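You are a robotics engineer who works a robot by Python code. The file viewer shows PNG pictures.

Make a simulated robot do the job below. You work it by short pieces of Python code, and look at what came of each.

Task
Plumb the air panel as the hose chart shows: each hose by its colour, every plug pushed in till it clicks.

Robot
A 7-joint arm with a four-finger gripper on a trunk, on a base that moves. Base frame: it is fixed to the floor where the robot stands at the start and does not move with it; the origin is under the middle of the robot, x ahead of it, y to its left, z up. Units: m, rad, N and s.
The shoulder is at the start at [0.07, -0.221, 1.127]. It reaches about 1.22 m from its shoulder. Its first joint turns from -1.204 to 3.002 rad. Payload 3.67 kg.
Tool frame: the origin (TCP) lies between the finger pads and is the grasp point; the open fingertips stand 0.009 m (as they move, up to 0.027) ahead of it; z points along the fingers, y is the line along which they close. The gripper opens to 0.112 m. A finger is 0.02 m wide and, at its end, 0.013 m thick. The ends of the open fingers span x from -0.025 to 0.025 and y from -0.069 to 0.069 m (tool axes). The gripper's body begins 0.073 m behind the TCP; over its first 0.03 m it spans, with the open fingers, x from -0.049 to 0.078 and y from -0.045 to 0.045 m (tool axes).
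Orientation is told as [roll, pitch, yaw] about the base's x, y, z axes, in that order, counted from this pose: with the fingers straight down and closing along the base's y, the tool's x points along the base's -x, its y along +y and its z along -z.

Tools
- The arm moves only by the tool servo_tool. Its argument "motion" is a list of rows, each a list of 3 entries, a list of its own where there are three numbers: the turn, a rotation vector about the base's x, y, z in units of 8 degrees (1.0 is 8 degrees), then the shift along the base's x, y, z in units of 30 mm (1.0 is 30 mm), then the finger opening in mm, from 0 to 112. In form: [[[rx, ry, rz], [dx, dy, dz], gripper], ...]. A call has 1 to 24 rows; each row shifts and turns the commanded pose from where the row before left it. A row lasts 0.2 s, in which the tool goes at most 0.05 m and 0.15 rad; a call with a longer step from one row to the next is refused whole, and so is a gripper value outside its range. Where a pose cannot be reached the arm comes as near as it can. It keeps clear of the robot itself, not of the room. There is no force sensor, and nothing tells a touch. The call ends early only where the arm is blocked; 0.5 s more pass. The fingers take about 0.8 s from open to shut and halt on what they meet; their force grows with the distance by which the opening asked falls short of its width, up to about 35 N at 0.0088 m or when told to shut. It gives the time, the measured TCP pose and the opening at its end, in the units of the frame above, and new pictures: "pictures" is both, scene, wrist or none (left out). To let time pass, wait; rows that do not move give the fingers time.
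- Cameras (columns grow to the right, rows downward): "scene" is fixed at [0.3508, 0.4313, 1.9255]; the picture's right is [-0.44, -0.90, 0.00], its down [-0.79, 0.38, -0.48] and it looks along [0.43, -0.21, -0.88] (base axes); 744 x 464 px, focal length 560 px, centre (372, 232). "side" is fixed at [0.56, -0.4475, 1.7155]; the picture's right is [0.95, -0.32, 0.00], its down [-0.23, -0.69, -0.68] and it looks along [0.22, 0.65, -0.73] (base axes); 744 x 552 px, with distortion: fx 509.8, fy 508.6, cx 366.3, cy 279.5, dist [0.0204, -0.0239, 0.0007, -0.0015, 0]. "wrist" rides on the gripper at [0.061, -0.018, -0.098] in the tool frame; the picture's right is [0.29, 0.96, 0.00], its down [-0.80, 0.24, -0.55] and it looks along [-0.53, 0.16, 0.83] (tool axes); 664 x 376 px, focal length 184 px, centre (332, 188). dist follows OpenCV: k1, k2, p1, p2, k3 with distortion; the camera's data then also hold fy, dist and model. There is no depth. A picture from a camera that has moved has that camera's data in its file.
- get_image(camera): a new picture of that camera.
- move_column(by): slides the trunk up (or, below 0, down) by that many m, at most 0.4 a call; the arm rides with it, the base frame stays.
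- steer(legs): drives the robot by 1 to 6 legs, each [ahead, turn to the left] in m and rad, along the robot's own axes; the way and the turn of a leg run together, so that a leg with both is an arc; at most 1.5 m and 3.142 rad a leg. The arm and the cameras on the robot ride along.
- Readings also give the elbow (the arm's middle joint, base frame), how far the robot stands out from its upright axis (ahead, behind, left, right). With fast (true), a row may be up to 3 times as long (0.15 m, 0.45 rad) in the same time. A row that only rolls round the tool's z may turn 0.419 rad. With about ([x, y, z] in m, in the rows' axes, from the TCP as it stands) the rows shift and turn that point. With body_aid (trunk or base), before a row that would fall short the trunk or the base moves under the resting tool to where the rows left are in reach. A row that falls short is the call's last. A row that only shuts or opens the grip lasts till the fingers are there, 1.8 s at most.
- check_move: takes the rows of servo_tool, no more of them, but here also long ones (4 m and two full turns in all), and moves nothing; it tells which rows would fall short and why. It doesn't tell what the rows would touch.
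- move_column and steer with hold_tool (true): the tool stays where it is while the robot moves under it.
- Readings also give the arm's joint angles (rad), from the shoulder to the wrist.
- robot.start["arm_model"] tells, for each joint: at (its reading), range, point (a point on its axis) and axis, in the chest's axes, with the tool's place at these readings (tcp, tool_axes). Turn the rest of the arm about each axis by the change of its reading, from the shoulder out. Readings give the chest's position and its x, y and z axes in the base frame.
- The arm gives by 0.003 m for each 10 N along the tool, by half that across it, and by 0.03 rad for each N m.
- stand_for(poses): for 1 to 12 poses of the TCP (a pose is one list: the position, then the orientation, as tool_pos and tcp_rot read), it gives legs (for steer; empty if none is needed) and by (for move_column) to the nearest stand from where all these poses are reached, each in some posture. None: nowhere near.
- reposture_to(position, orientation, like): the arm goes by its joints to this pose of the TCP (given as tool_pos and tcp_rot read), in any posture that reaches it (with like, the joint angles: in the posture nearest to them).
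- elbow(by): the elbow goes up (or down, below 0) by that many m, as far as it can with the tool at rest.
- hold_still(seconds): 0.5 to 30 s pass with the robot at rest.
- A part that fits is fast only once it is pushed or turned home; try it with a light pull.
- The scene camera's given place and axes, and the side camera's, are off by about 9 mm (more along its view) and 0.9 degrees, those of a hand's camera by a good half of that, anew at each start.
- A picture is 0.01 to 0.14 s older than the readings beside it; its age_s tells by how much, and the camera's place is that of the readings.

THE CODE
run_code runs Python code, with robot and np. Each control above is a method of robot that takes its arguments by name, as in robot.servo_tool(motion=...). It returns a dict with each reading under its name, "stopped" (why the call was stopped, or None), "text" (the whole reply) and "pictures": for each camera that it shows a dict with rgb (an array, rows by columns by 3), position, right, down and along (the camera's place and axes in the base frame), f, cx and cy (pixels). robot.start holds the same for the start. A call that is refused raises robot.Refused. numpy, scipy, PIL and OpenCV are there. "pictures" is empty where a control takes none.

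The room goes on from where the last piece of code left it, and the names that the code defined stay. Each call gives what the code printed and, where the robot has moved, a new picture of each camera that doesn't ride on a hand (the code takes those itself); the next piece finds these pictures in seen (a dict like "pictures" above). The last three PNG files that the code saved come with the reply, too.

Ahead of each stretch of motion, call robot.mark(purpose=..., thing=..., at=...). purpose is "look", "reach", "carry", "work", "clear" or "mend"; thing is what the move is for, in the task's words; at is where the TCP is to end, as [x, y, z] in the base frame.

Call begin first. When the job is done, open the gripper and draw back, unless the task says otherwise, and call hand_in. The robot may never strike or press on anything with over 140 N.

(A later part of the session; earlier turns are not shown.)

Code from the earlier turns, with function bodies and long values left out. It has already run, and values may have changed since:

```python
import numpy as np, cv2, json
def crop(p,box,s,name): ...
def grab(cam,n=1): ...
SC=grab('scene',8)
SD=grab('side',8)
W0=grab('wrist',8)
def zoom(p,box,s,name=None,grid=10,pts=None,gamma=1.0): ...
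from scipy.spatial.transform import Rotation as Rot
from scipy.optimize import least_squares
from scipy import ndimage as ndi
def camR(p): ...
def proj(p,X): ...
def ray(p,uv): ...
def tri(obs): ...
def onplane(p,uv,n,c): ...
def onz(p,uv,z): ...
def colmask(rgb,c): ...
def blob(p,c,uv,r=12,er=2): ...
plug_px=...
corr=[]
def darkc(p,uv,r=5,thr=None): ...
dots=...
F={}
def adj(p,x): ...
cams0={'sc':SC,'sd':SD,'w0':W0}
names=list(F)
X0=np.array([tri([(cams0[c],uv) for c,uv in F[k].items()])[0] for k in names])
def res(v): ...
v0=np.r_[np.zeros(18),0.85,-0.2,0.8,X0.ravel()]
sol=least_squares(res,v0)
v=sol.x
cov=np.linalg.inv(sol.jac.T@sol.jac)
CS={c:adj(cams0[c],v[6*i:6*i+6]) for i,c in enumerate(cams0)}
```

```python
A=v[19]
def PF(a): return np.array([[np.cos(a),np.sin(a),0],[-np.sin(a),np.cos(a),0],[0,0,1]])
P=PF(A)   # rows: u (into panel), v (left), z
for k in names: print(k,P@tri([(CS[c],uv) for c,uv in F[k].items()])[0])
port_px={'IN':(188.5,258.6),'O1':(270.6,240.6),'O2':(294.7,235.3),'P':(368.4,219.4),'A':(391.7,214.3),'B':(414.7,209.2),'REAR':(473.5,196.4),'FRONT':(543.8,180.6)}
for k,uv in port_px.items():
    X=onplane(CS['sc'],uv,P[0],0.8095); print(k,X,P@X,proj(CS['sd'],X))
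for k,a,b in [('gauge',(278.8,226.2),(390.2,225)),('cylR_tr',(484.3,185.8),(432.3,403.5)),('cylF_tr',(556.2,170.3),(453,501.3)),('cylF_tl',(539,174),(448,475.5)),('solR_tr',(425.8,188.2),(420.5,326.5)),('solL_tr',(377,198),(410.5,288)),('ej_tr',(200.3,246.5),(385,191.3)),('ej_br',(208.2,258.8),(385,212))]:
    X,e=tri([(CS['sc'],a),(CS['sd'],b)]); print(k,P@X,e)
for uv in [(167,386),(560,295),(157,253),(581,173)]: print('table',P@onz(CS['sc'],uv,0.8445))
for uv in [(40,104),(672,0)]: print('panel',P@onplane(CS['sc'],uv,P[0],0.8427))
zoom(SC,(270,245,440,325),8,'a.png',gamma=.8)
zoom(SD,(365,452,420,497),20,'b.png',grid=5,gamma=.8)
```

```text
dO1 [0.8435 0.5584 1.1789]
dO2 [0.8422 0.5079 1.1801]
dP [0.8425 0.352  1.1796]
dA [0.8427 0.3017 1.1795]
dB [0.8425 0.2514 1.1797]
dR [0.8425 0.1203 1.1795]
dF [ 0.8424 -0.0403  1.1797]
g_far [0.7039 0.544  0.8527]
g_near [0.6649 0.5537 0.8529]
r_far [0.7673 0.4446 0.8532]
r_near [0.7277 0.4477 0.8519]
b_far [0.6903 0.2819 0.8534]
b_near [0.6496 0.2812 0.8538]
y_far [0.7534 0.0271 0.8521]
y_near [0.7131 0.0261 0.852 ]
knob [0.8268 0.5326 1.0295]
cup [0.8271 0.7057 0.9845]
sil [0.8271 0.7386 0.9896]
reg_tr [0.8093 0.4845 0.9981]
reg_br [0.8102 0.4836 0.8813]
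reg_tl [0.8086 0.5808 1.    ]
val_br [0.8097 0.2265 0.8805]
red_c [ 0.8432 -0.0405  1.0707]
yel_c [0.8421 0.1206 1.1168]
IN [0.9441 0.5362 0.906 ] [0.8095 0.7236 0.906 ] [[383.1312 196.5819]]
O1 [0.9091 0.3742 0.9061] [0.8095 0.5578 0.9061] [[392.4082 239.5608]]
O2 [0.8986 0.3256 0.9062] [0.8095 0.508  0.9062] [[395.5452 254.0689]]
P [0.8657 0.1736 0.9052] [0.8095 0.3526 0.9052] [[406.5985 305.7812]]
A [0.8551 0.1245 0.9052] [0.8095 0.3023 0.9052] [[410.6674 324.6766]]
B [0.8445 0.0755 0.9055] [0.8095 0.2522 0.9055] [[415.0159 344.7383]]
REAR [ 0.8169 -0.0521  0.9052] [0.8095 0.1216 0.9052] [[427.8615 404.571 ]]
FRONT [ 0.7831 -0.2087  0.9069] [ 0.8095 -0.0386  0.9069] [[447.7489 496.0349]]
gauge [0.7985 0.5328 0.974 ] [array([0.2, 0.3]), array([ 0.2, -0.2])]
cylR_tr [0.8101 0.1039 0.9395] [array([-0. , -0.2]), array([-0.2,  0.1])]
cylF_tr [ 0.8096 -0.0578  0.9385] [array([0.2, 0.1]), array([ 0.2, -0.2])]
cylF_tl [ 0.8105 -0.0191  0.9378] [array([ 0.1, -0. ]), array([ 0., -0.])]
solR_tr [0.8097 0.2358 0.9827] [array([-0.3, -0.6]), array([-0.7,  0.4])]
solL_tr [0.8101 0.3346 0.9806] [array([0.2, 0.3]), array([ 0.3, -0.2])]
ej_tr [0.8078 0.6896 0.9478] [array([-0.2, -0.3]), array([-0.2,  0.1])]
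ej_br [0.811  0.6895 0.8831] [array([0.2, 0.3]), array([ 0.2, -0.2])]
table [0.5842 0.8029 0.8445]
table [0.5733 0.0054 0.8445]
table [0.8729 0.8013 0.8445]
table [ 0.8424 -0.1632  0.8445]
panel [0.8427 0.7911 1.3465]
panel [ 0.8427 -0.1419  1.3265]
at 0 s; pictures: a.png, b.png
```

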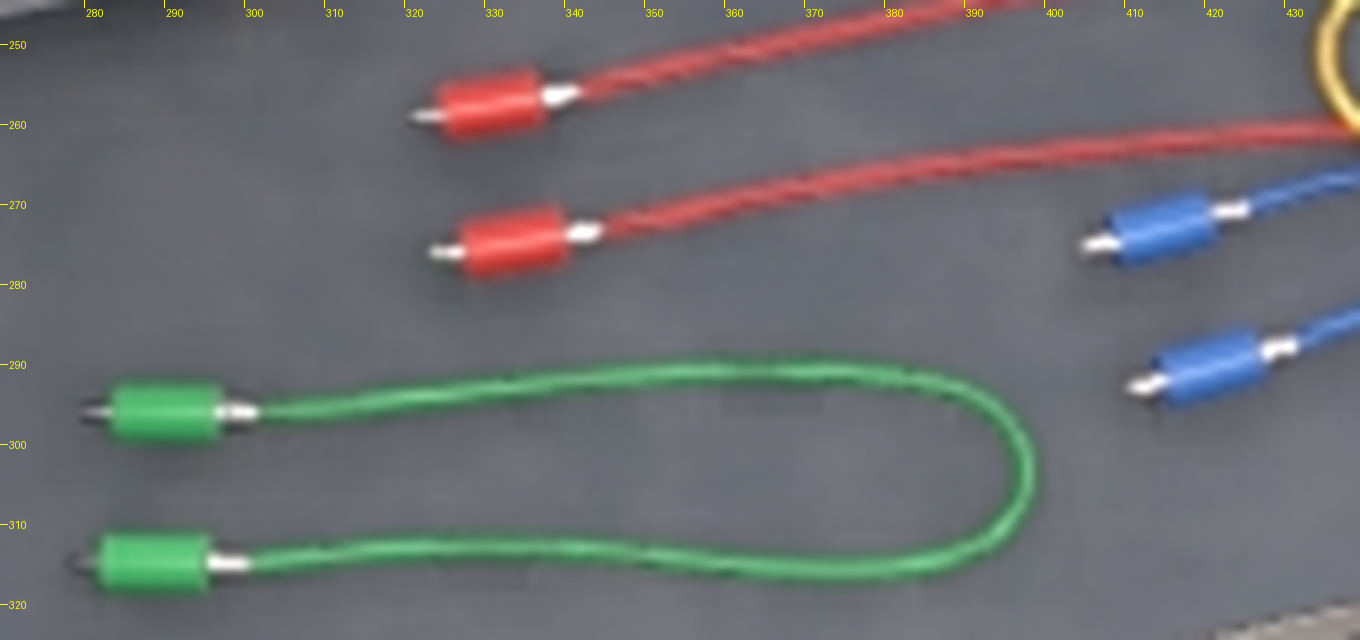

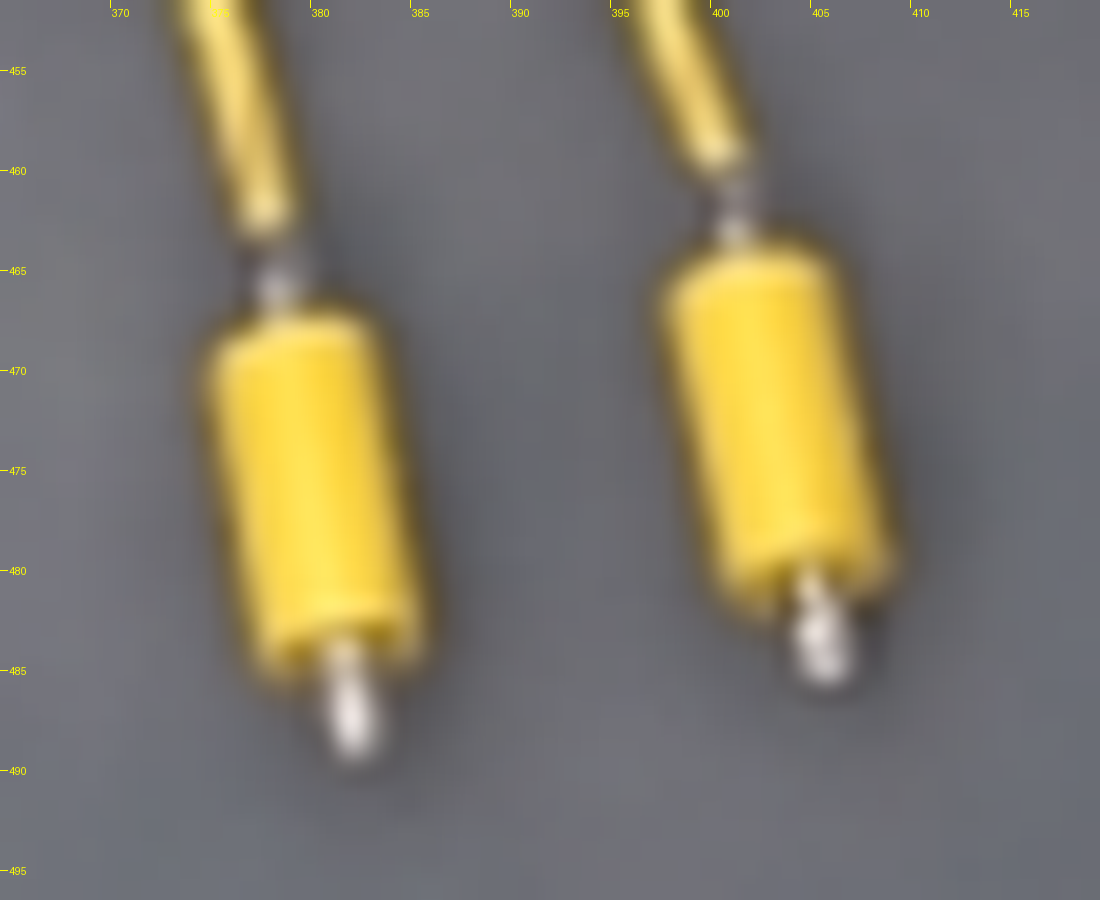

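```python
R0=np.diag([-1.,1,-1])
def Rrpy(r): return Rot.from_euler('xyz',r).as_matrix()@R0
def rpyR(R): return Rot.from_matrix(R@R0).as_euler('xyz')
def B(u,vv,z): return P.T@np.array([u,vv,z])
portv={'IN':.7236,'O1':.5578,'O2':.508,'P':.3526,'A':.3023,'B':.2522,'REAR':.1216,'FRONT':-.0386}
poses=[list(B(.78,.7236,.925))+[0,0,A], list(B(.78,.571,.92))+[-.7,0,A], list(B(.78,.495,.92))+[.7,0,A], list(B(.78,-.0386,.925))+[0,0,A],
 list(B(.665,.53,.872))+[0,0,A+1.75], list(B(.65,.26,.872))+[0,0,A+1.57], list(B(.767,.42,.872))+[0,0,A+1.57], list(B(.713,.05,.872))+[0,0,A-1.57], list(B(.62,.05,1.0))+[0,0,A],list(B(.62,.7,1.0))+[0,0,A]]
r=robot.stand_for(poses=[[float(x) for x in p] for p in poses]); print(r['text'])
# room
for nm,c,uv in [('cab corner floor','w0',(383,139)),('cab floor 2','w0',(480,3)),('leg foot L','w0',(361,160)),('leg foot R','w0',(243,95)),('leg foot L','sc',(257,430)),('leg foot R','sc',(515,360)),('cab','sd',(283,322)),('cab','sd',(50,393)),('corner','sc',(100,392))]:
    X=onz(CS[c],uv,0); print(nm,X,P@X)
```

```text
legs: [[0.0, 1.19], [0.4039, 0.0], [0.0, -1.19]]
by: 0.0
cab corner floor [0.6048 0.7161 0.    ] [0.4399 0.8277 0.    ]
cab floor 2 [-0.1702  0.8754  0.    ] [-0.3513  0.8197  0.    ]
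leg foot L [0.8022 0.6277 0.    ] [0.6515 0.783  0.    ]
leg foot R [ 0.6031 -0.2482  0.    ] [ 0.642  -0.1152  0.    ]
leg foot L [0.778  0.6231 0.    ] [0.6288 0.7734 0.    ]
leg foot R [ 0.5974 -0.2608  0.    ] [ 0.639  -0.1287  0.    ]
cab [0.6662 0.9524 0.    ] [0.4499 1.0716 0.    ]
cab [-0.241   0.8918  0.    ] [-0.424   0.8207  0.    ]
corner [1.1273 1.052  0.    ] [0.8796 1.2664 0.    ]
at 0 s; pictures: scene, side
```

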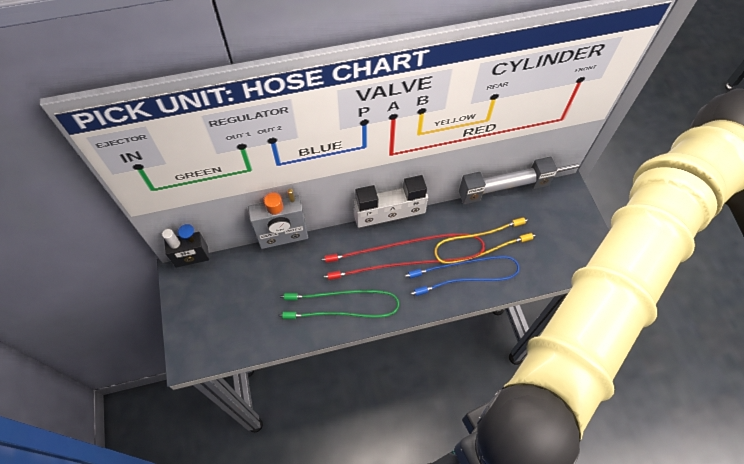

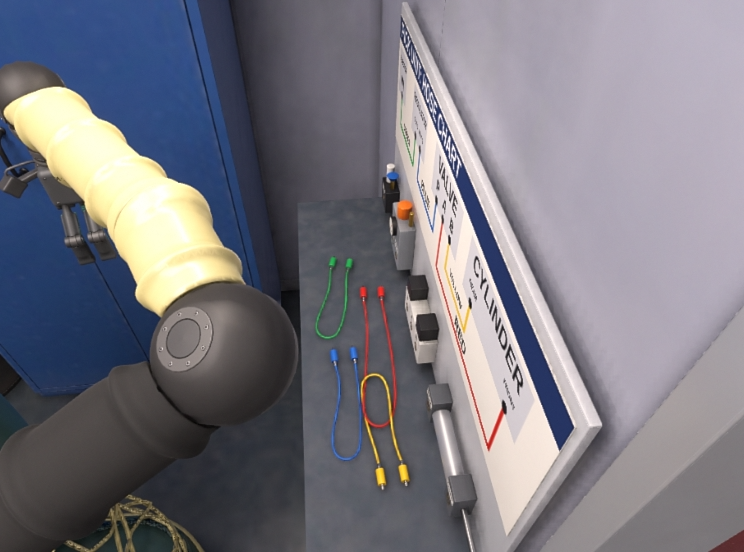

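```python
AM=robot.start['arm_model']; Q0=np.array(AM['at']); PT=np.array(AM['point']); AX=np.array(AM['axis']); AX/=np.linalg.norm(AX,axis=1)[:,None]; RNG=np.array(AM['range'])
TA=np.array(AM['tool_axes']).T
def fk(q):
    R=np.eye(3);t=np.zeros(3);pts=[];axs=[]
    for i in range(7):
        pts.append(R@PT[i]+t);axs.append(R@AX[i])
        Ri=Rot.from_rotvec(AX[i]*(q[i]-Q0[i])).as_matrix()
        t=R@(PT[i]-Ri@PT[i])+t;R=R@Ri
    return R@np.array(AM['tcp'])+t,R@TA,np.array(pts),np.array(axs)
def ik(p,R,q,it=60):
    q=q.copy()
    for _ in range(it):
        x,Rq,pts,axs=fk(q); e=np.r_[p-x,0.3*Rot.from_matrix(R@Rq.T).as_rotvec()]
        if np.linalg.norm(e)<2e-4: break
        J=np.r_[np.cross(axs,x-pts).T,0.3*axs.T]
        mid=RNG.mean(1);hw=(RNG[:,1]-RNG[:,0])/2; w=1/(1+20*np.abs((q-mid)/hw)**8)
        dq=w*(J.T@np.linalg.solve((J*w)@J.T+1e-4*np.eye(6),e)); dq*=min(1,0.3/np.abs(dq).max())
        q=np.clip(q+dq,RNG[:,0],RNG[:,1])
    return q,np.linalg.norm(e)
def Rz(a): return Rot.from_rotvec([0,0,a]).as_matrix()
def evalstand(x,y,h,dz=0,pr=False):
    c=np.array([x,y,1.1266+dz]);Rc=Rz(h);out=[]
    for p in poses:
        q,e=ik(Rc.T@(np.array(p[:3])-c),Rc.T@Rrpy(p[3:]),Q0)
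        _,_,pts,_=fk(q); el=P@(Rc@pts[3]+c)
        m=np.minimum(q-RNG[:,0],RNG[:,1]-q).min(); out.append((e,m,el[0],q[3]))
        if pr: print(np.round(q,2),round(e,4),'elbow',el)
    out=np.array(out);return out[:,0].max(),out[:,1].min(),out[:,2].max(),out[:,3].min(),out[:,3].max()
print(np.linalg.norm(PT[3]-PT[1]),np.linalg.norm(PT[5]-PT[3]))
for s in (0.15,0.2,0.25,0.3):
    for t in (0.001,0.3,0.6,0.9):
        x=s/t*np.sin(t);y=s/t*(1-np.cos(t)); print(s,t,(P@[x,y,0])[:2],np.round(evalstand(x,y,t),3))
```

```text
0.5213467655984835 0.48136690787797204
0.15 0.001 [0.1466 0.0318] [0.176 0.    0.781 0.262 2.403]
0.15 0.3 [0.1397 0.053 ] [0.024 0.    0.827 0.774 2.513]
0.15 0.6 [0.1288 0.0725] [0.083 0.    0.857 1.175 2.513]
0.15 0.9 [0.1143 0.0892] [0.096 0.    0.863 1.444 2.513]
0.2 0.001 [0.1955 0.0423] [0.196 0.    0.83  0.578 2.503]
0.2 0.3 [0.1863 0.0707] [0.08  0.    0.875 0.985 2.513]
0.2 0.6 [0.1717 0.0967] [0.133 0.    0.9   1.335 2.513]
0.2 0.9 [0.1524 0.119 ] [0.13  0.    0.902 1.587 2.513]
0.25 0.001 [0.2443 0.0529] [0.145 0.    0.88  0.753 2.513]
0.25 0.3 [0.2328 0.0884] [0.135 0.    0.922 1.15  2.513]
0.25 0.6 [0.2146 0.1208] [0.182 0.    0.942 1.476 2.513]
0.25 0.9 [0.1905 0.1487] [0.155 0.    0.94  1.719 2.513]
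0.3 0.001 [0.2932 0.0635] [0.112 0.    0.929 0.905 2.513]
0.3 0.3 [0.2794 0.1061] [0.19  0.    0.968 1.288 2.513]
0.3 0.6 [0.2575 0.145 ] [0.225 0.    0.984 1.602 2.513]
0.3 0.9 [0.2286 0.1784] [0.206 0.    0.978 1.842 2.513]
at 0 s; pictures: none, as the robot has not moved
```

```python
def swivel(p,R,n=24):
    # all postures: seeds from many starts
    out=[];rng=np.random.default_rng(0)
    for i in range(n):
        s=Q0+rng.normal(0,.6,7); s=np.clip(s,RNG[:,0]+.1,RNG[:,1]-.1)
        q,e=ik(p,R,s)
        if e<1e-3 and q[5]>0: out.append(q)
    return out
def evalstand2(x,y,h,dz=0):
    c=np.array([x,y,1.1266+dz]);Rc=Rz(h);o=[]
    for p in poses:
        qs=swivel(Rc.T@(np.array(p[:3])-c),Rc.T@Rrpy(p[3:]),12)
        if not qs: o.append('X'); continue
        ms=[np.minimum(q-RNG[:,0],RNG[:,1]-q).min() for q in qs]; q=qs[int(np.argmax(ms))]
        el=P@(Rc@fk(q)[2][3]+c); o.append((round(max(ms),2),np.round(q,2).tolist(),np.round(el,2).tolist()))
    return o
for s,t,dz in ((0,1.0,0),(0,1.2,0.1),(0.08,1.2,0.1)):
    x=s/t*np.sin(t);y=s/t*(1-np.cos(t)); print(s,t,dz)
    for l in evalstand2(x,y,t,dz): print('  ',l)
```

```text
0 1.0 0
   (np.float64(0.69), [1.92, 0.65, 0.83, 0.98, 2.11, 1.32, -1.78], [0.65, 0.27, 1.25])
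   (np.float64(0.32), [2.02, 0.43, 0.2, 1.01, 2.44, 1.69, -1.95], [0.58, 0.33, 1.3])
   (np.float64(0.64), [2.33, 1.47, 0.68, 1.85, 1.61, 0.72, -1.58], [0.74, -0.12, 1.16])
   (np.float64(0.3), [1.59, 2.26, 1.61, 2.13, 1.59, 1.62, -2.06], [0.52, -0.44, 1.12])
   X
   (np.float64(0.07), [0.61, 1.74, 2.37, 2.25, 1.58, 1.36, -2.93], [0.71, -0.21, 1.19])
   X
   (np.float64(0.24), [0.74, 2.22, 1.92, 2.28, 1.72, 1.01, -0.25], [0.58, -0.34, 1.34])
   (np.float64(0.05), [1.58, 2.18, 1.82, 2.46, 1.77, 1.74, -1.63], [0.56, -0.42, 1.13])
   (np.float64(0.73), [2.15, 0.65, 0.77, 1.39, 2.12, 1.28, -1.46], [0.64, 0.23, 1.34])
0 1.2 0.1
   (np.float64(0.81), [1.93, 0.93, 0.7, 1.12, 2.05, 1.17, -1.73], [0.68, 0.29, 1.32])
   (np.float64(0.46), [2.02, 0.68, 0.12, 1.13, 2.38, 1.54, -1.88], [0.61, 0.36, 1.37])
   (np.float64(0.64), [1.12, 1.75, 1.67, 1.88, 1.57, 0.52, -1.61], [0.73, -0.1, 1.26])
   (np.float64(0.1), [1.13, 2.47, 1.43, 2.1, 1.67, 1.04, -2.15], [0.52, -0.37, 1.38])
   X
   (np.float64(0.1), [0.19, 2.07, 2.22, 2.26, 1.57, 0.73, -2.9], [0.69, -0.06, 1.45])
   X
   (np.float64(0.25), [1.05, 2.32, 1.41, 2.24, 1.51, 0.93, -0.24], [0.59, -0.31, 1.38])
   (np.float64(0.02), [1.74, 2.52, 1.52, 2.49, 1.52, 1.71, -1.76], [0.49, -0.41, 1.16])
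   (np.float64(0.8), [2.15, 0.95, 0.69, 1.53, 1.93, 1.21, -1.36], [0.68, 0.25, 1.38])
0.08 1.2 0.1
   (np.float64(0.88), [2.09, 1.02, 0.59, 1.4, 1.95, 1.12, -1.56], [0.75, 0.29, 1.34])
   (np.float64(0.54), [2.16, 0.72, 0.07, 1.4, 2.33, 1.45, -1.74], [0.67, 0.38, 1.42])
   (np.float64(0.46), [0.89, 1.87, 1.8, 2.06, 1.44, 0.4, -1.43], [0.77, -0.08, 1.31])
   (np.float64(0.0), [0.88, 2.56, 1.36, 2.2, 1.77, 0.77, -2.24], [0.54, -0.28, 1.48])
   (np.float64(0.07), [2.51, 1.28, 0.18, 2.01, 1.6, 1.05, -2.93], [0.79, 0.13, 1.33])
   (np.float64(0.1), [0.47, 2.08, 1.95, 2.41, 1.39, 0.81, -2.79], [0.73, -0.07, 1.43])
   X
   (np.float64(0.03), [1.44, 2.54, 1.25, 2.35, 1.36, 1.21, -0.32], [0.54, -0.36, 1.27])
   X
   (np.float64(0.74), [2.15, 1.07, 0.78, 1.75, 1.8, 1.27, -1.19], [0.76, 0.26, 1.36])
at 0 s; pictures: none, as the robot has not moved
```

```python
def flip(q): 
    q=q.copy(); q[4]-=np.pi; q[5]*=-1; q[6]=(q[6]+2*np.pi)%(2*np.pi)-np.pi; return q
QF=flip(Q0)
def allpost(p,R,n=14,seed=QF):
    out=[];rng=np.random.default_rng(0)
    for i in range(n):
        s=seed+rng.normal(0,.7,7); s[6]=rng.uniform(-2,2); s=np.clip(s,RNG[:,0]+.1,RNG[:,1]-.1)
        q,e=ik(p,R,s)
        if e<1e-3 and q[5]<0: out.append(q)
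    return out
pn=['IN','O1','O2','FRONT','g_near','b_near','r_far','y_near','m1','m2']
def evalstand3(x,y,h,dz=0):
    c=np.array([x,y,1.1266+dz]);Rc=Rz(h)
    for nm,p in zip(pn,poses):
        qs=allpost(Rc.T@(np.array(p[:3])-c),Rc.T@Rrpy(p[3:]))
        if not qs: print('  ',nm,'X'); continue
        ms=[np.minimum(q-RNG[:,0],RNG[:,1]-q).min() for q in qs]; q=qs[int(np.argmax(ms))]
        els=np.array([P@(Rc@fk(q)[2][3]+c) for q in qs])
        print('  ',nm,round(max(ms),2),np.round(q,2),np.round(P@(Rc@fk(q)[2][3]+c),2),'max elbow u',els[:,0].max().round(2))
for s,t,dz in ((0,0.85,0),(0,1.0,0),(0.05,0.7,0)):
    x=s/t*np.sin(t);y=s/t*(1-np.cos(t)); print(s,t,dz); evalstand3(x,y,t,dz)
```

```text
0 0.85 0
   IN 0.74 [ 1.92  0.33  0.56  0.81 -0.67 -1.26  1.21] [0.59 0.3  1.27] max elbow u 0.65
   O1 0.36 [ 1.92  0.   -0.3   0.85 -0.15 -1.64  0.9 ] [0.48 0.38 1.27] max elbow u 0.64
   O2 0.72 [ 1.73  1.28  1.31  1.79 -1.55 -0.75  1.57] [ 0.74 -0.12  1.15] max elbow u 0.74
   FRONT 0.39 [ 0.9   2.12  1.98  2.12 -1.37 -1.25  1.1 ] [ 0.54 -0.43  1.29] max elbow u 0.55
   g_near 0.8 [ 2.17  0.69  0.58  1.67 -1.1  -1.01 -0.07] [0.68 0.11 1.34] max elbow u 0.74
   b_near 0.32 [ 0.91  1.44  2.2   2.19 -1.65 -1.6   0.22] [ 0.72 -0.22  1.08] max elbow u 0.72
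   r_far 0.68 [ 2.28  0.9   0.46  1.7  -1.17 -1.05 -0.06] [ 0.71 -0.    1.32] max elbow u 0.75
   y_near 0.09 [ 2.45  2.07  0.9   2.26 -1.79 -1.91  2.92] [ 0.58 -0.39  0.94] max elbow u 0.6
   m1 0.08 [ 1.63  1.93  1.78  2.44 -1.38 -1.76  1.58] [ 0.59 -0.42  1.13] max elbow u 0.61
   m2 0.72 [ 2.19  0.32  0.55  1.27 -0.69 -1.15  1.49] [0.56 0.25 1.39] max elbow u 0.67
0 1.0 0
   IN 0.8 [ 2.01  0.55  0.52  0.98 -0.76 -1.21  1.27] [0.62 0.29 1.29] max elbow u 0.68
   O1 0.45 [ 1.99  0.12 -0.39  1.01 -0.14 -1.55  0.89] [0.47 0.41 1.31] max elbow u 0.67
   O2 0.66 [ 1.83  1.5   1.22  1.85 -1.57 -0.78  1.56] [ 0.74 -0.13  1.13] max elbow u 0.74
   FRONT 0.3 [ 1.69  2.26  1.57  2.13 -1.59 -1.69  1.08] [ 0.52 -0.44  1.09] max elbow u 0.53
   g_near 0.68 [ 2.29  0.89  0.47  1.76 -1.18 -1.03 -0.02] [0.7  0.11 1.33] max elbow u 0.75
   b_near 0.27 [ 0.78  1.72  2.22  2.25 -1.57 -1.4   0.21] [ 0.71 -0.21  1.18] max elbow u 0.71
   r_far 0.56 [ 1.85  1.36  1.18  1.78 -1.54 -1.44  0.04] [ 0.75 -0.06  1.15] max elbow u 0.75
   y_near 0.09 [ 1.5   2.14  1.53  2.28 -1.61 -1.47  2.92] [ 0.57 -0.41  1.14] max elbow u 0.57
   m1 0.05 [ 1.31  2.23  1.97  2.46 -1.33 -1.57  1.47] [ 0.54 -0.42  1.21] max elbow u 0.58
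   m2 0.7 [ 2.26  0.52  0.5   1.39 -0.79 -1.15  1.57] [0.59 0.25 1.4 ] max elbow u 0.69
0.05 0.7 0
   IN 0.57 [ 1.94  0.17  0.58  0.88 -0.64 -1.22  1.25] [0.61 0.29 1.29] max elbow u 0.68
   O1 0.34 [ 1.97 -0.02  0.1   0.92 -0.45 -1.67  1.1 ] [0.55 0.34 1.3 ] max elbow u 0.67
   O2 0.66 [ 1.66  1.12  1.39  1.85 -1.63 -0.76  1.67] [ 0.78 -0.13  1.14] max elbow u 0.78
   FRONT 0.32 [ 0.71  2.04  2.2   2.2  -1.38 -1.23  1.16] [ 0.56 -0.44  1.3 ] max elbow u 0.58
   g_near 0.8 [ 2.13  0.51  0.66  1.71 -1.08 -0.97 -0.03] [0.7  0.12 1.35] max elbow u 0.77
   b_near 0.27 [ 0.95  1.23  2.2   2.24 -1.7  -1.72  0.28] [ 0.75 -0.21  1.03] max elbow u 0.76
   r_far 0.75 [ 2.21  0.73  0.55  1.76 -1.14 -1.   -0.01] [0.73 0.01 1.34] max elbow u 0.78
   y_near X
   m1 0.01 [ 1.23  1.8   2.14  2.5  -1.34 -1.65  1.64] [ 0.62 -0.43  1.18] max elbow u 0.65
   m2 0.55 [ 2.2   0.15  0.61  1.3  -0.64 -1.12  1.51] [0.57 0.26 1.41] max elbow u 0.7
at 0 s; pictures: none, as the robot has not moved
```

```python
def simpath(q0,q1,c,h,n=21,pr=True):
    Rc=Rz(h);T=[];E=[];Wr=[]
    for s in np.linspace(0,1,n):
        x,R,pts,_=fk(q0+(q1-q0)*s);T.append(P@(Rc@x+c));E.append(P@(Rc@pts[3]+c));Wr.append(P@(Rc@pts[5]+c))
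    T=np.array(T);E=np.array(E);d=T[-1]-T[0];t=np.clip((T-T[0])@d/(d@d),0,1)
    dev=np.linalg.norm(T-T[0]-t[:,None]*d,axis=1).max()
    return dev,T,E
c0=np.array([0,0,1.1266])
for h in (0,0.85):
    Rc=Rz(h)
    qs,_=ik(Rc.T@(np.array([0.3527,0.2627,1.1835])-c0),Rc.T@R0,Q0); print('start',h,qs,P@(Rc@fk(qs)[2][3]+c0))
    for tgt,rpy in ((B(.62,.48,1.03),[0,0,A+1.6]),(B(.62,.48,1.03),[0,-.5,A+.8]),(B(.62,.48,1.03),[0,-.8,A+.6])):
        best=[]
        for q in allpost(Rc.T@(tgt-c0),Rc.T@Rrpy(rpy),20):
            dev,T,E=simpath(qs,q,c0,h); best.append((dev,q,T.max(0),E.max(0)))
        best.sort(key=lambda b:b[0])
        print(rpy,*best[0])
```

```text
start 0 [ 2.0426 -0.0036  1.813   1.9414  2.0953  1.6037 -1.1292] [ 0.5558 -0.0681  1.3709]
[0, 0, np.float64(1.3871500217396542)] 0.2663272235382586 [ 2.3656 -0.4014  0.6931  1.237  -0.2655 -1.0903 -0.5066] [0.6201 0.6803 1.1835] [0.5558 0.0918 1.4421]
[0, -0.5, np.float64(0.5871500217396541)] 0.20515849979744943 [ 2.5766 -0.4014  0.6508  1.6003 -0.3519 -0.3873  0.4391] [0.6201 0.6248 1.1835] [0.5558 0.0754 1.5081]
[0, -0.8, np.float64(0.38715002173965407)] 0.2584673765930195 [ 2.5911 -0.4014  0.7199  1.7368 -1.6668 -0.3632  1.9023] [0.6201 0.637  1.2044] [0.5558 0.0756 1.5123]
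start 0.85 [ 2.0684  0.7889  1.7454  2.3075  2.1909  1.7055 -0.6977] [0.6937 0.0845 1.3195]
[0, 0, np.float64(1.3871500217396542)] 0.31473756859044394 [ 2.6371  0.1731 -0.0251  1.8296 -0.1928 -0.8075 -0.5092] [0.62   0.6916 1.1834] [0.6937 0.164  1.5574]
[0, -0.5, np.float64(0.5871500217396541)] 0.2577242802473149 [ 2.7308 -0.0198 -0.1405  2.1044 -0.0178 -0.1379  0.1775] [0.6199 0.6237 1.1834] [0.6937 0.1838 1.5891]
[0, -0.8, np.float64(0.38715002173965407)] 0.28757518818801 [ 2.3659  0.8988  0.75    2.2175 -2.1156 -1.2759  1.8217] [0.62   0.5933 1.307 ] [0.6956 0.0845 1.3532]
at 0 s; pictures: none, as the robot has not moved
```

```python
LOG=[]
def show(r):
    p=np.array(r['tool_pos']); print('t',r['t'],'uvz',P@p,'rpy',r['tcp_rot'],'gap',r['finger_gap'],'q',r['joint angles'],'elbow',np.round(P@np.array(r['elbow']),3),'stopped',r['stopped'])
robot.mark(purpose='reach',thing='green hose plug',at=[float(x) for x in B(.704,.53,.875)])
r=robot.steer(legs=[[0,0.85]],hold_tool=True); print(r['text']); show(r)
```

```text
t: 7.5
tool_pos: [0.3533, 0.2628, 1.1818]
tcp_rot: [0.001, 0.001, -0.004]
finger_gap: 0.1118
joint angles: [2.089, 0.789, 1.717, 2.309, 2.19, 1.686, -0.707]
elbow: [0.692, -0.0698, 1.3292]
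trunk travel left (down, up): [-0.577, 0.263]
robot x, y, heading: [0.0001, 0.0017, 0.844]
stands out: [0.511, 0.28, 0.3, 0.648]
chest position: [-0.0, 0.0014, 1.128]
chest axes: [[0.662, 0.7495, -0.0002], [-0.7495, 0.662, 0.0007], [0.0006, -0.0003, 1.0]]
t 7.5 uvz [0.2898 0.3315 1.1818] rpy [0.001, 0.001, -0.004] gap 0.1118 q [2.089, 0.789, 1.717, 2.309, 2.19, 1.686, -0.707] elbow [0.691 0.078 1.329] stopped None
at 8 s; pictures: scene, side
```

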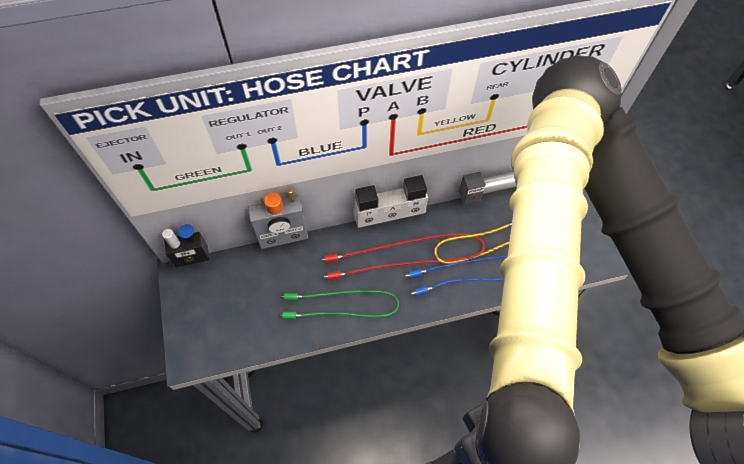

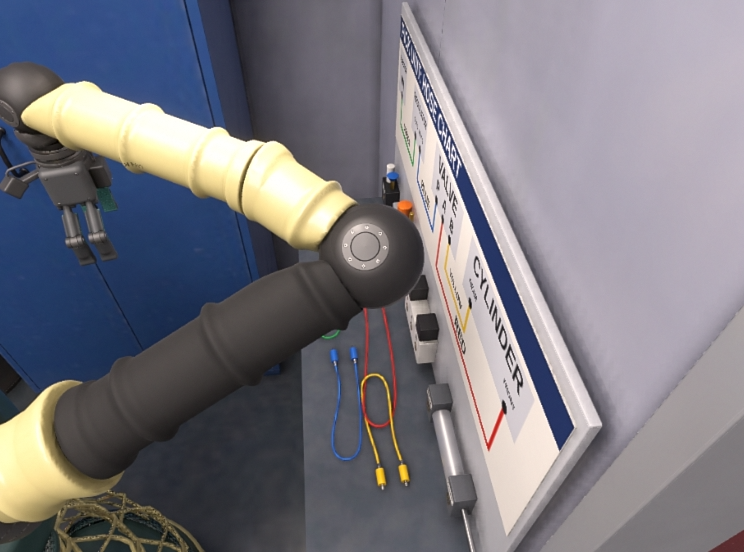

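```python
LAST=r
SD1=grab('side',6)
def toolpts(r,pts): return np.array(r['tool_pos'])+np.array(pts)@Rrpy(r['tcp_rot']).T
pp=[[x,-.069,.009] for x in(-.025,-.005,.005,.025)]+[[x,-.045,z] for x in(-.049,.078) for z in(-.073,-.103)]+[[.061,-.018,-.098],[0,0,-.221]]
zoom(SD1,(0,90,150,280),6.5,'a.png',gamma=.7,pts=proj(CS['sd'],toolpts(r,pp)))
for uv in [(80,264),(95,261.5),(101,260),(116,257.5)]: print((onplane(CS['sd'],uv,[0,1,0],r['tool_pos'][1]-.069)-r['tool_pos']))
CH=np.array(r['chest position']); HD=0.847; Rc=Rz(HD); qs=np.array(r['joint angles'])
tgt=B(.64,.50,1.02)
for rpy in ([0,0,A+1.6],[0,-.4,A+1.2]):
  for q in allpost(Rc.T@(tgt-CH),Rc.T@Rrpy(rpy),10):
    dev,T,E=simpath(qs,q,CH,HD); print(np.round(q,2),round(dev,2),T.max(0),E.max(0),E[-1])
```

```text
[-0.0191 -0.069  -0.0064]
[ 0.0013 -0.069  -0.0075]
[ 0.0099 -0.069  -0.007 ]
[ 0.0307 -0.069  -0.0081]
[ 1.4   0.92  2.03  1.76 -1.61 -1.9   0.26] 0.37 [0.64   0.6116 1.4419] [0.7368 0.0891 1.3271] [0.7368 0.0547 1.0864]
[ 1.31  0.89  2.15  1.76 -1.67 -1.97  0.26] 0.37 [0.6399 0.6066 1.4536] [0.7322 0.0968 1.3271] [0.7316 0.0646 1.0579]
[ 1.29  0.88  2.19  1.76 -1.68 -1.99  0.26] 0.37 [0.64  0.605 1.457] [0.7308 0.0995 1.3271] [0.7296 0.0678 1.0495]
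[ 2.39  0.74  0.62  1.76 -1.03 -1.2   0.09] 0.34 [0.64   0.6777 1.2905] [0.6919 0.0808 1.3979] [0.6636 0.0454 1.3979]
[ 1.62  0.97  1.73  1.76 -1.51 -1.76  0.26] 0.36 [0.64   0.6209 1.4162] [0.741  0.0808 1.3271] [0.741  0.0386 1.1489]
[ 1.27  0.87  2.22  1.76 -1.7  -2.01  0.26] 0.37 [0.64   0.6037 1.4599] [0.7296 0.1019 1.3271] [0.7279 0.0706 1.0426]
[ 2.37  0.76  0.65  1.76 -1.05 -1.22  0.1 ] 0.34 [0.64   0.6759 1.2953] [0.6919 0.0808 1.391 ] [0.6682 0.0433 1.391 ]
[ 1.74  0.97  1.57  1.76 -1.45 -1.69  0.26] 0.36 [0.64   0.6275 1.4025] [0.7395 0.0808 1.3271] [0.7395 0.0329 1.1813]
[ 1.3   0.89  2.17  1.76 -1.68 -1.98  0.26] 0.37 [0.64   0.6058 1.4554] [0.7314 0.0982 1.3271] [0.7306 0.0663 1.0534]
[ 1.3   0.89  2.17  1.76 -1.67 -1.98  0.26] 0.37 [0.64   0.6059 1.455 ] [0.7316 0.0979 1.3271] [0.7308 0.0659 1.0543]
[ 1.24  1.03  2.18  1.98 -1.87 -1.63  0.69] 0.34 [0.64   0.5886 1.4245] [0.7428 0.0821 1.3271] [ 0.7417 -0.0105  1.0537]
[ 1.18  1.01  2.26  1.98 -1.89 -1.67  0.68] 0.34 [0.64   0.5862 1.4309] [0.7405 0.0845 1.3271] [ 0.7383 -0.004   1.0357]
[ 2.47  0.89  0.61  1.98 -1.44 -0.9   0.75] 0.31 [0.64   0.638  1.3023] [0.6919 0.0808 1.3773] [ 0.6846 -0.0303  1.3773]
[ 1.39  1.08  1.99  1.98 -1.81 -1.54  0.72] 0.33 [0.64   0.5935 1.4103] [0.7467 0.0808 1.3271] [ 0.7467 -0.0229  1.0943]
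[ 1.04  0.93  2.46  1.98 -1.97 -1.78  0.64] 0.35 [0.64   0.582  1.4482] [0.7331 0.0955 1.3271] [0.7252 0.0167 0.9879]
[ 2.45  0.91  0.63  1.98 -1.45 -0.92  0.76] 0.31 [0.64   0.6364 1.3058] [0.6919 0.0808 1.3704] [ 0.6884 -0.032   1.3704]
[ 1.55  1.1   1.8   1.98 -1.77 -1.47  0.74] 0.33 [0.64   0.5972 1.3978] [0.7481 0.0808 1.3271] [ 0.7481 -0.0315  1.1302]
[ 1.06  0.94  2.44  1.98 -1.96 -1.77  0.64] 0.35 [0.6399 0.5824 1.4463] [0.734  0.0939 1.3271] [0.7269 0.0142 0.993 ]
[ 1.13  0.98  2.34  1.98 -1.92 -1.71  0.67] 0.34 [0.64   0.5845 1.4371] [0.738  0.0877 1.3271] [0.7342 0.0029 1.0183]
at 8 s; pictures: a.png
```

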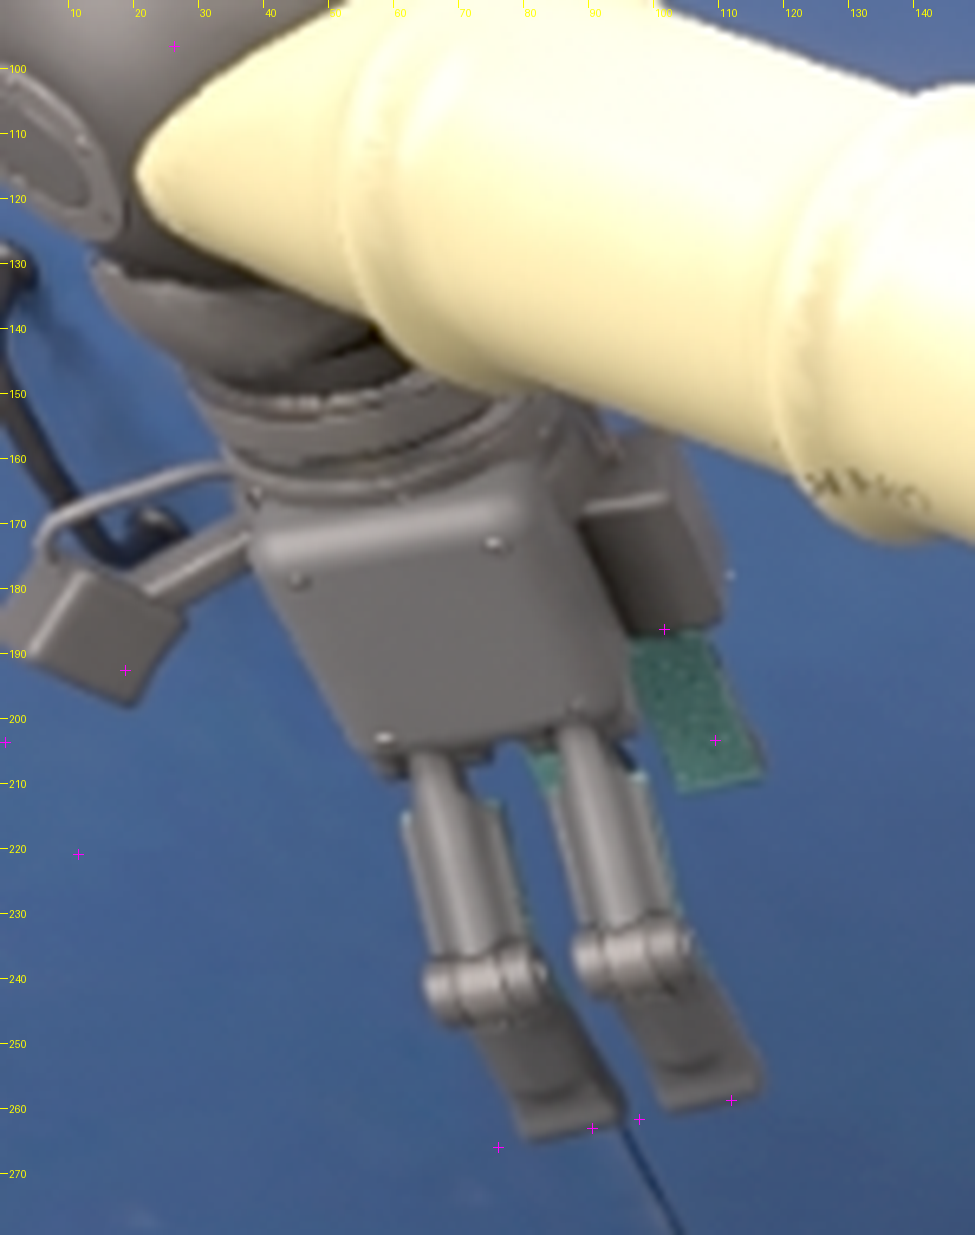

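```python
fl=lambda a:[float(x) for x in a]
robot.mark(purpose='reach',thing='green hose plug',at=fl(B(.704,.53,.875)))
try:
    r=robot.reposture_to(position=fl(B(.64,.50,1.02)),orientation=fl([0,-.2,A+1.3]),like=[2.45,0.75,0.55,1.87,-1.15,-1.03,0.45]); show(r); LAST=r
except robot.Refused as e: print('refused',e)
```

```text
t 14.5 uvz [0.6399 0.4997 1.0199] rpy [-0.001, -0.199, 1.092] gap 0.1118 q [2.438, 0.817, 0.613, 1.869, -1.183, -1.033, 0.482] elbow [0.676 0.004 1.39 ] stopped None
at 14 s; pictures: scene, side
```

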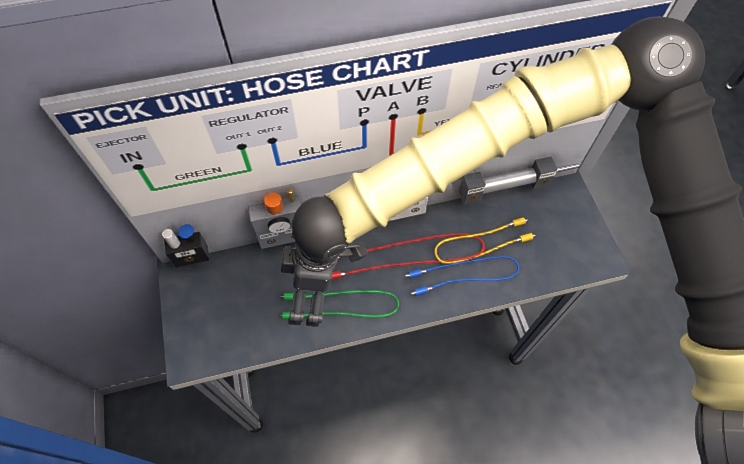

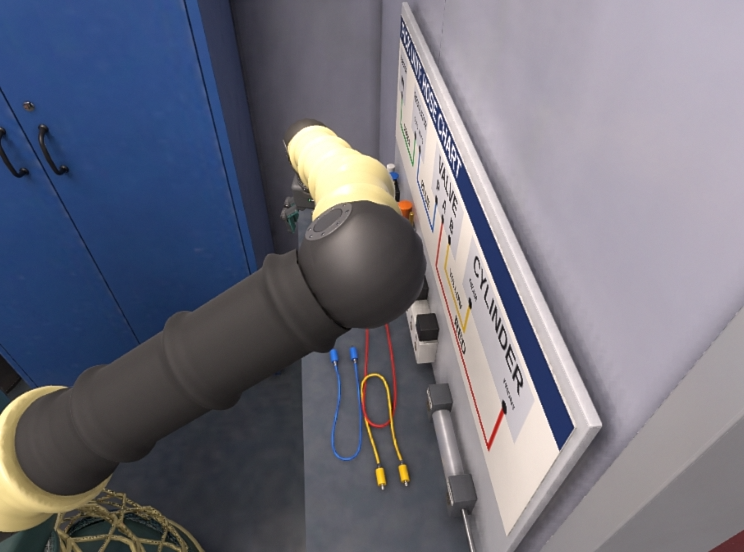

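```python
VW={'w0':W0}
VW['w1']=grab('wrist',8); W=VW['w1']
print({k:v for k,v in W.items() if k!='rgb'}); print(r['text'])
PORT={k:B(.8095,vv,.9056) for k,vv in portv.items()}
zoom(W,(0,0,664,376),2.2,'a.png',grid=50,gamma=.8,pts=proj(W,np.array(list(PORT.values()))))
SC1=grab('scene',6)
pp=[[x,y,.009] for x in(-.025,.025) for y in(-.069,.069)]+[[x,.045,z] for x in(-.049,.078) for z in(-.073,-.103)]+[[.061,-.018,-.098],[0,0,-.221]]
zoom(SC1,(260,185,380,335),7,'b.png',gamma=.6,pts=proj(CS['sc'],toolpts(r,pp)))
```

```text
{'position': array([0.7107, 0.2734, 1.1046]), 'right': array([-0.9797,  0.1922, -0.0569]), 'down': array([0.0978, 0.7062, 0.7013]), 'along': array([ 0.175 ,  0.6814, -0.7106]), 'f': 184.0, 'cx': 332.0, 'cy': 188.0, 'age_s': 0.037}
t: 14.5
tool_pos: [0.731, 0.3533, 1.0199]
tcp_rot: [-0.001, -0.199, 1.092]
finger_gap: 0.1118
joint angles: [2.438, 0.817, 0.613, 1.869, -1.183, -1.033, 0.482]
elbow: [0.6618, -0.1394, 1.3898]
trunk travel left (down, up): [-0.577, 0.263]
robot x, y, heading: [0.0001, 0.0017, 0.844]
stands out: [0.791, 0.28, 0.3, 0.686]
chest position: [0.0009, -0.0012, 1.1287]
chest axes: [[0.6623, 0.7492, -0.0002], [-0.7492, 0.6623, 0.0004], [0.0004, -0.0002, 1.0]]
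at 14 s; pictures: a.png, b.png
```

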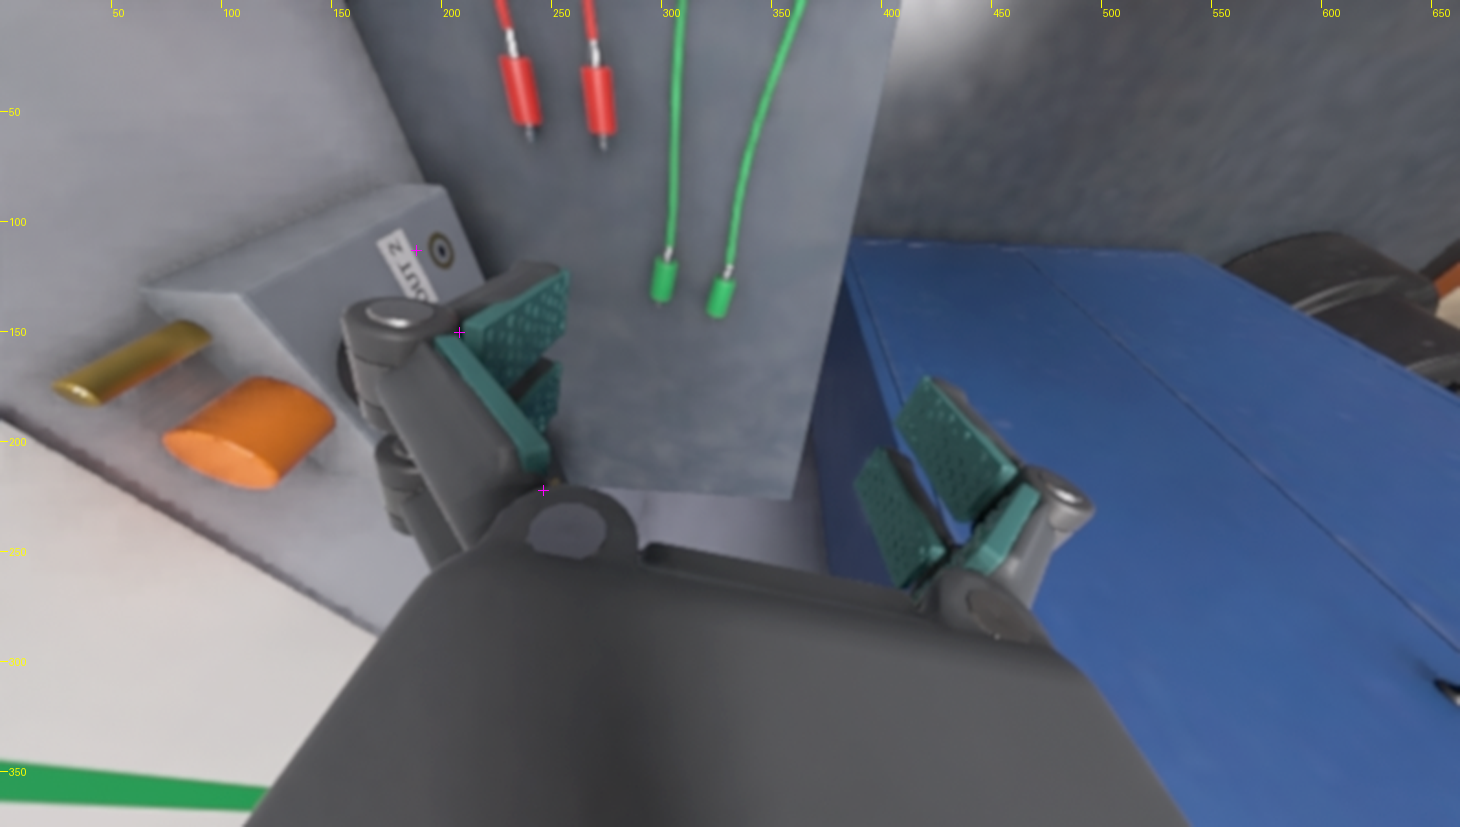

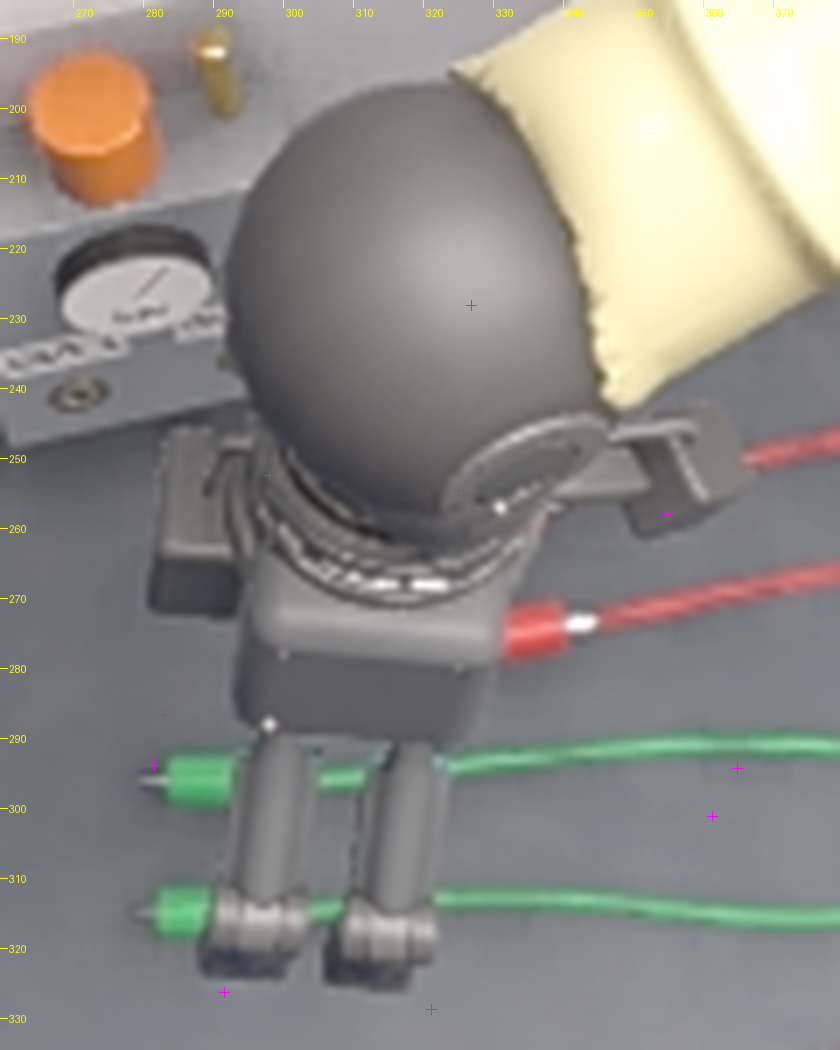

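```python
zoom(W,(160,75,230,145),14,'a.png',grid=5,gamma=.9)
zoom(W,(215,0,345,155),7,'b.png',grid=10,gamma=.9)
zoom(W,(50,110,190,230),7,'c.png',grid=10,gamma=.9)
```

```text
at 14 s; pictures: a.png, b.png, c.png
```

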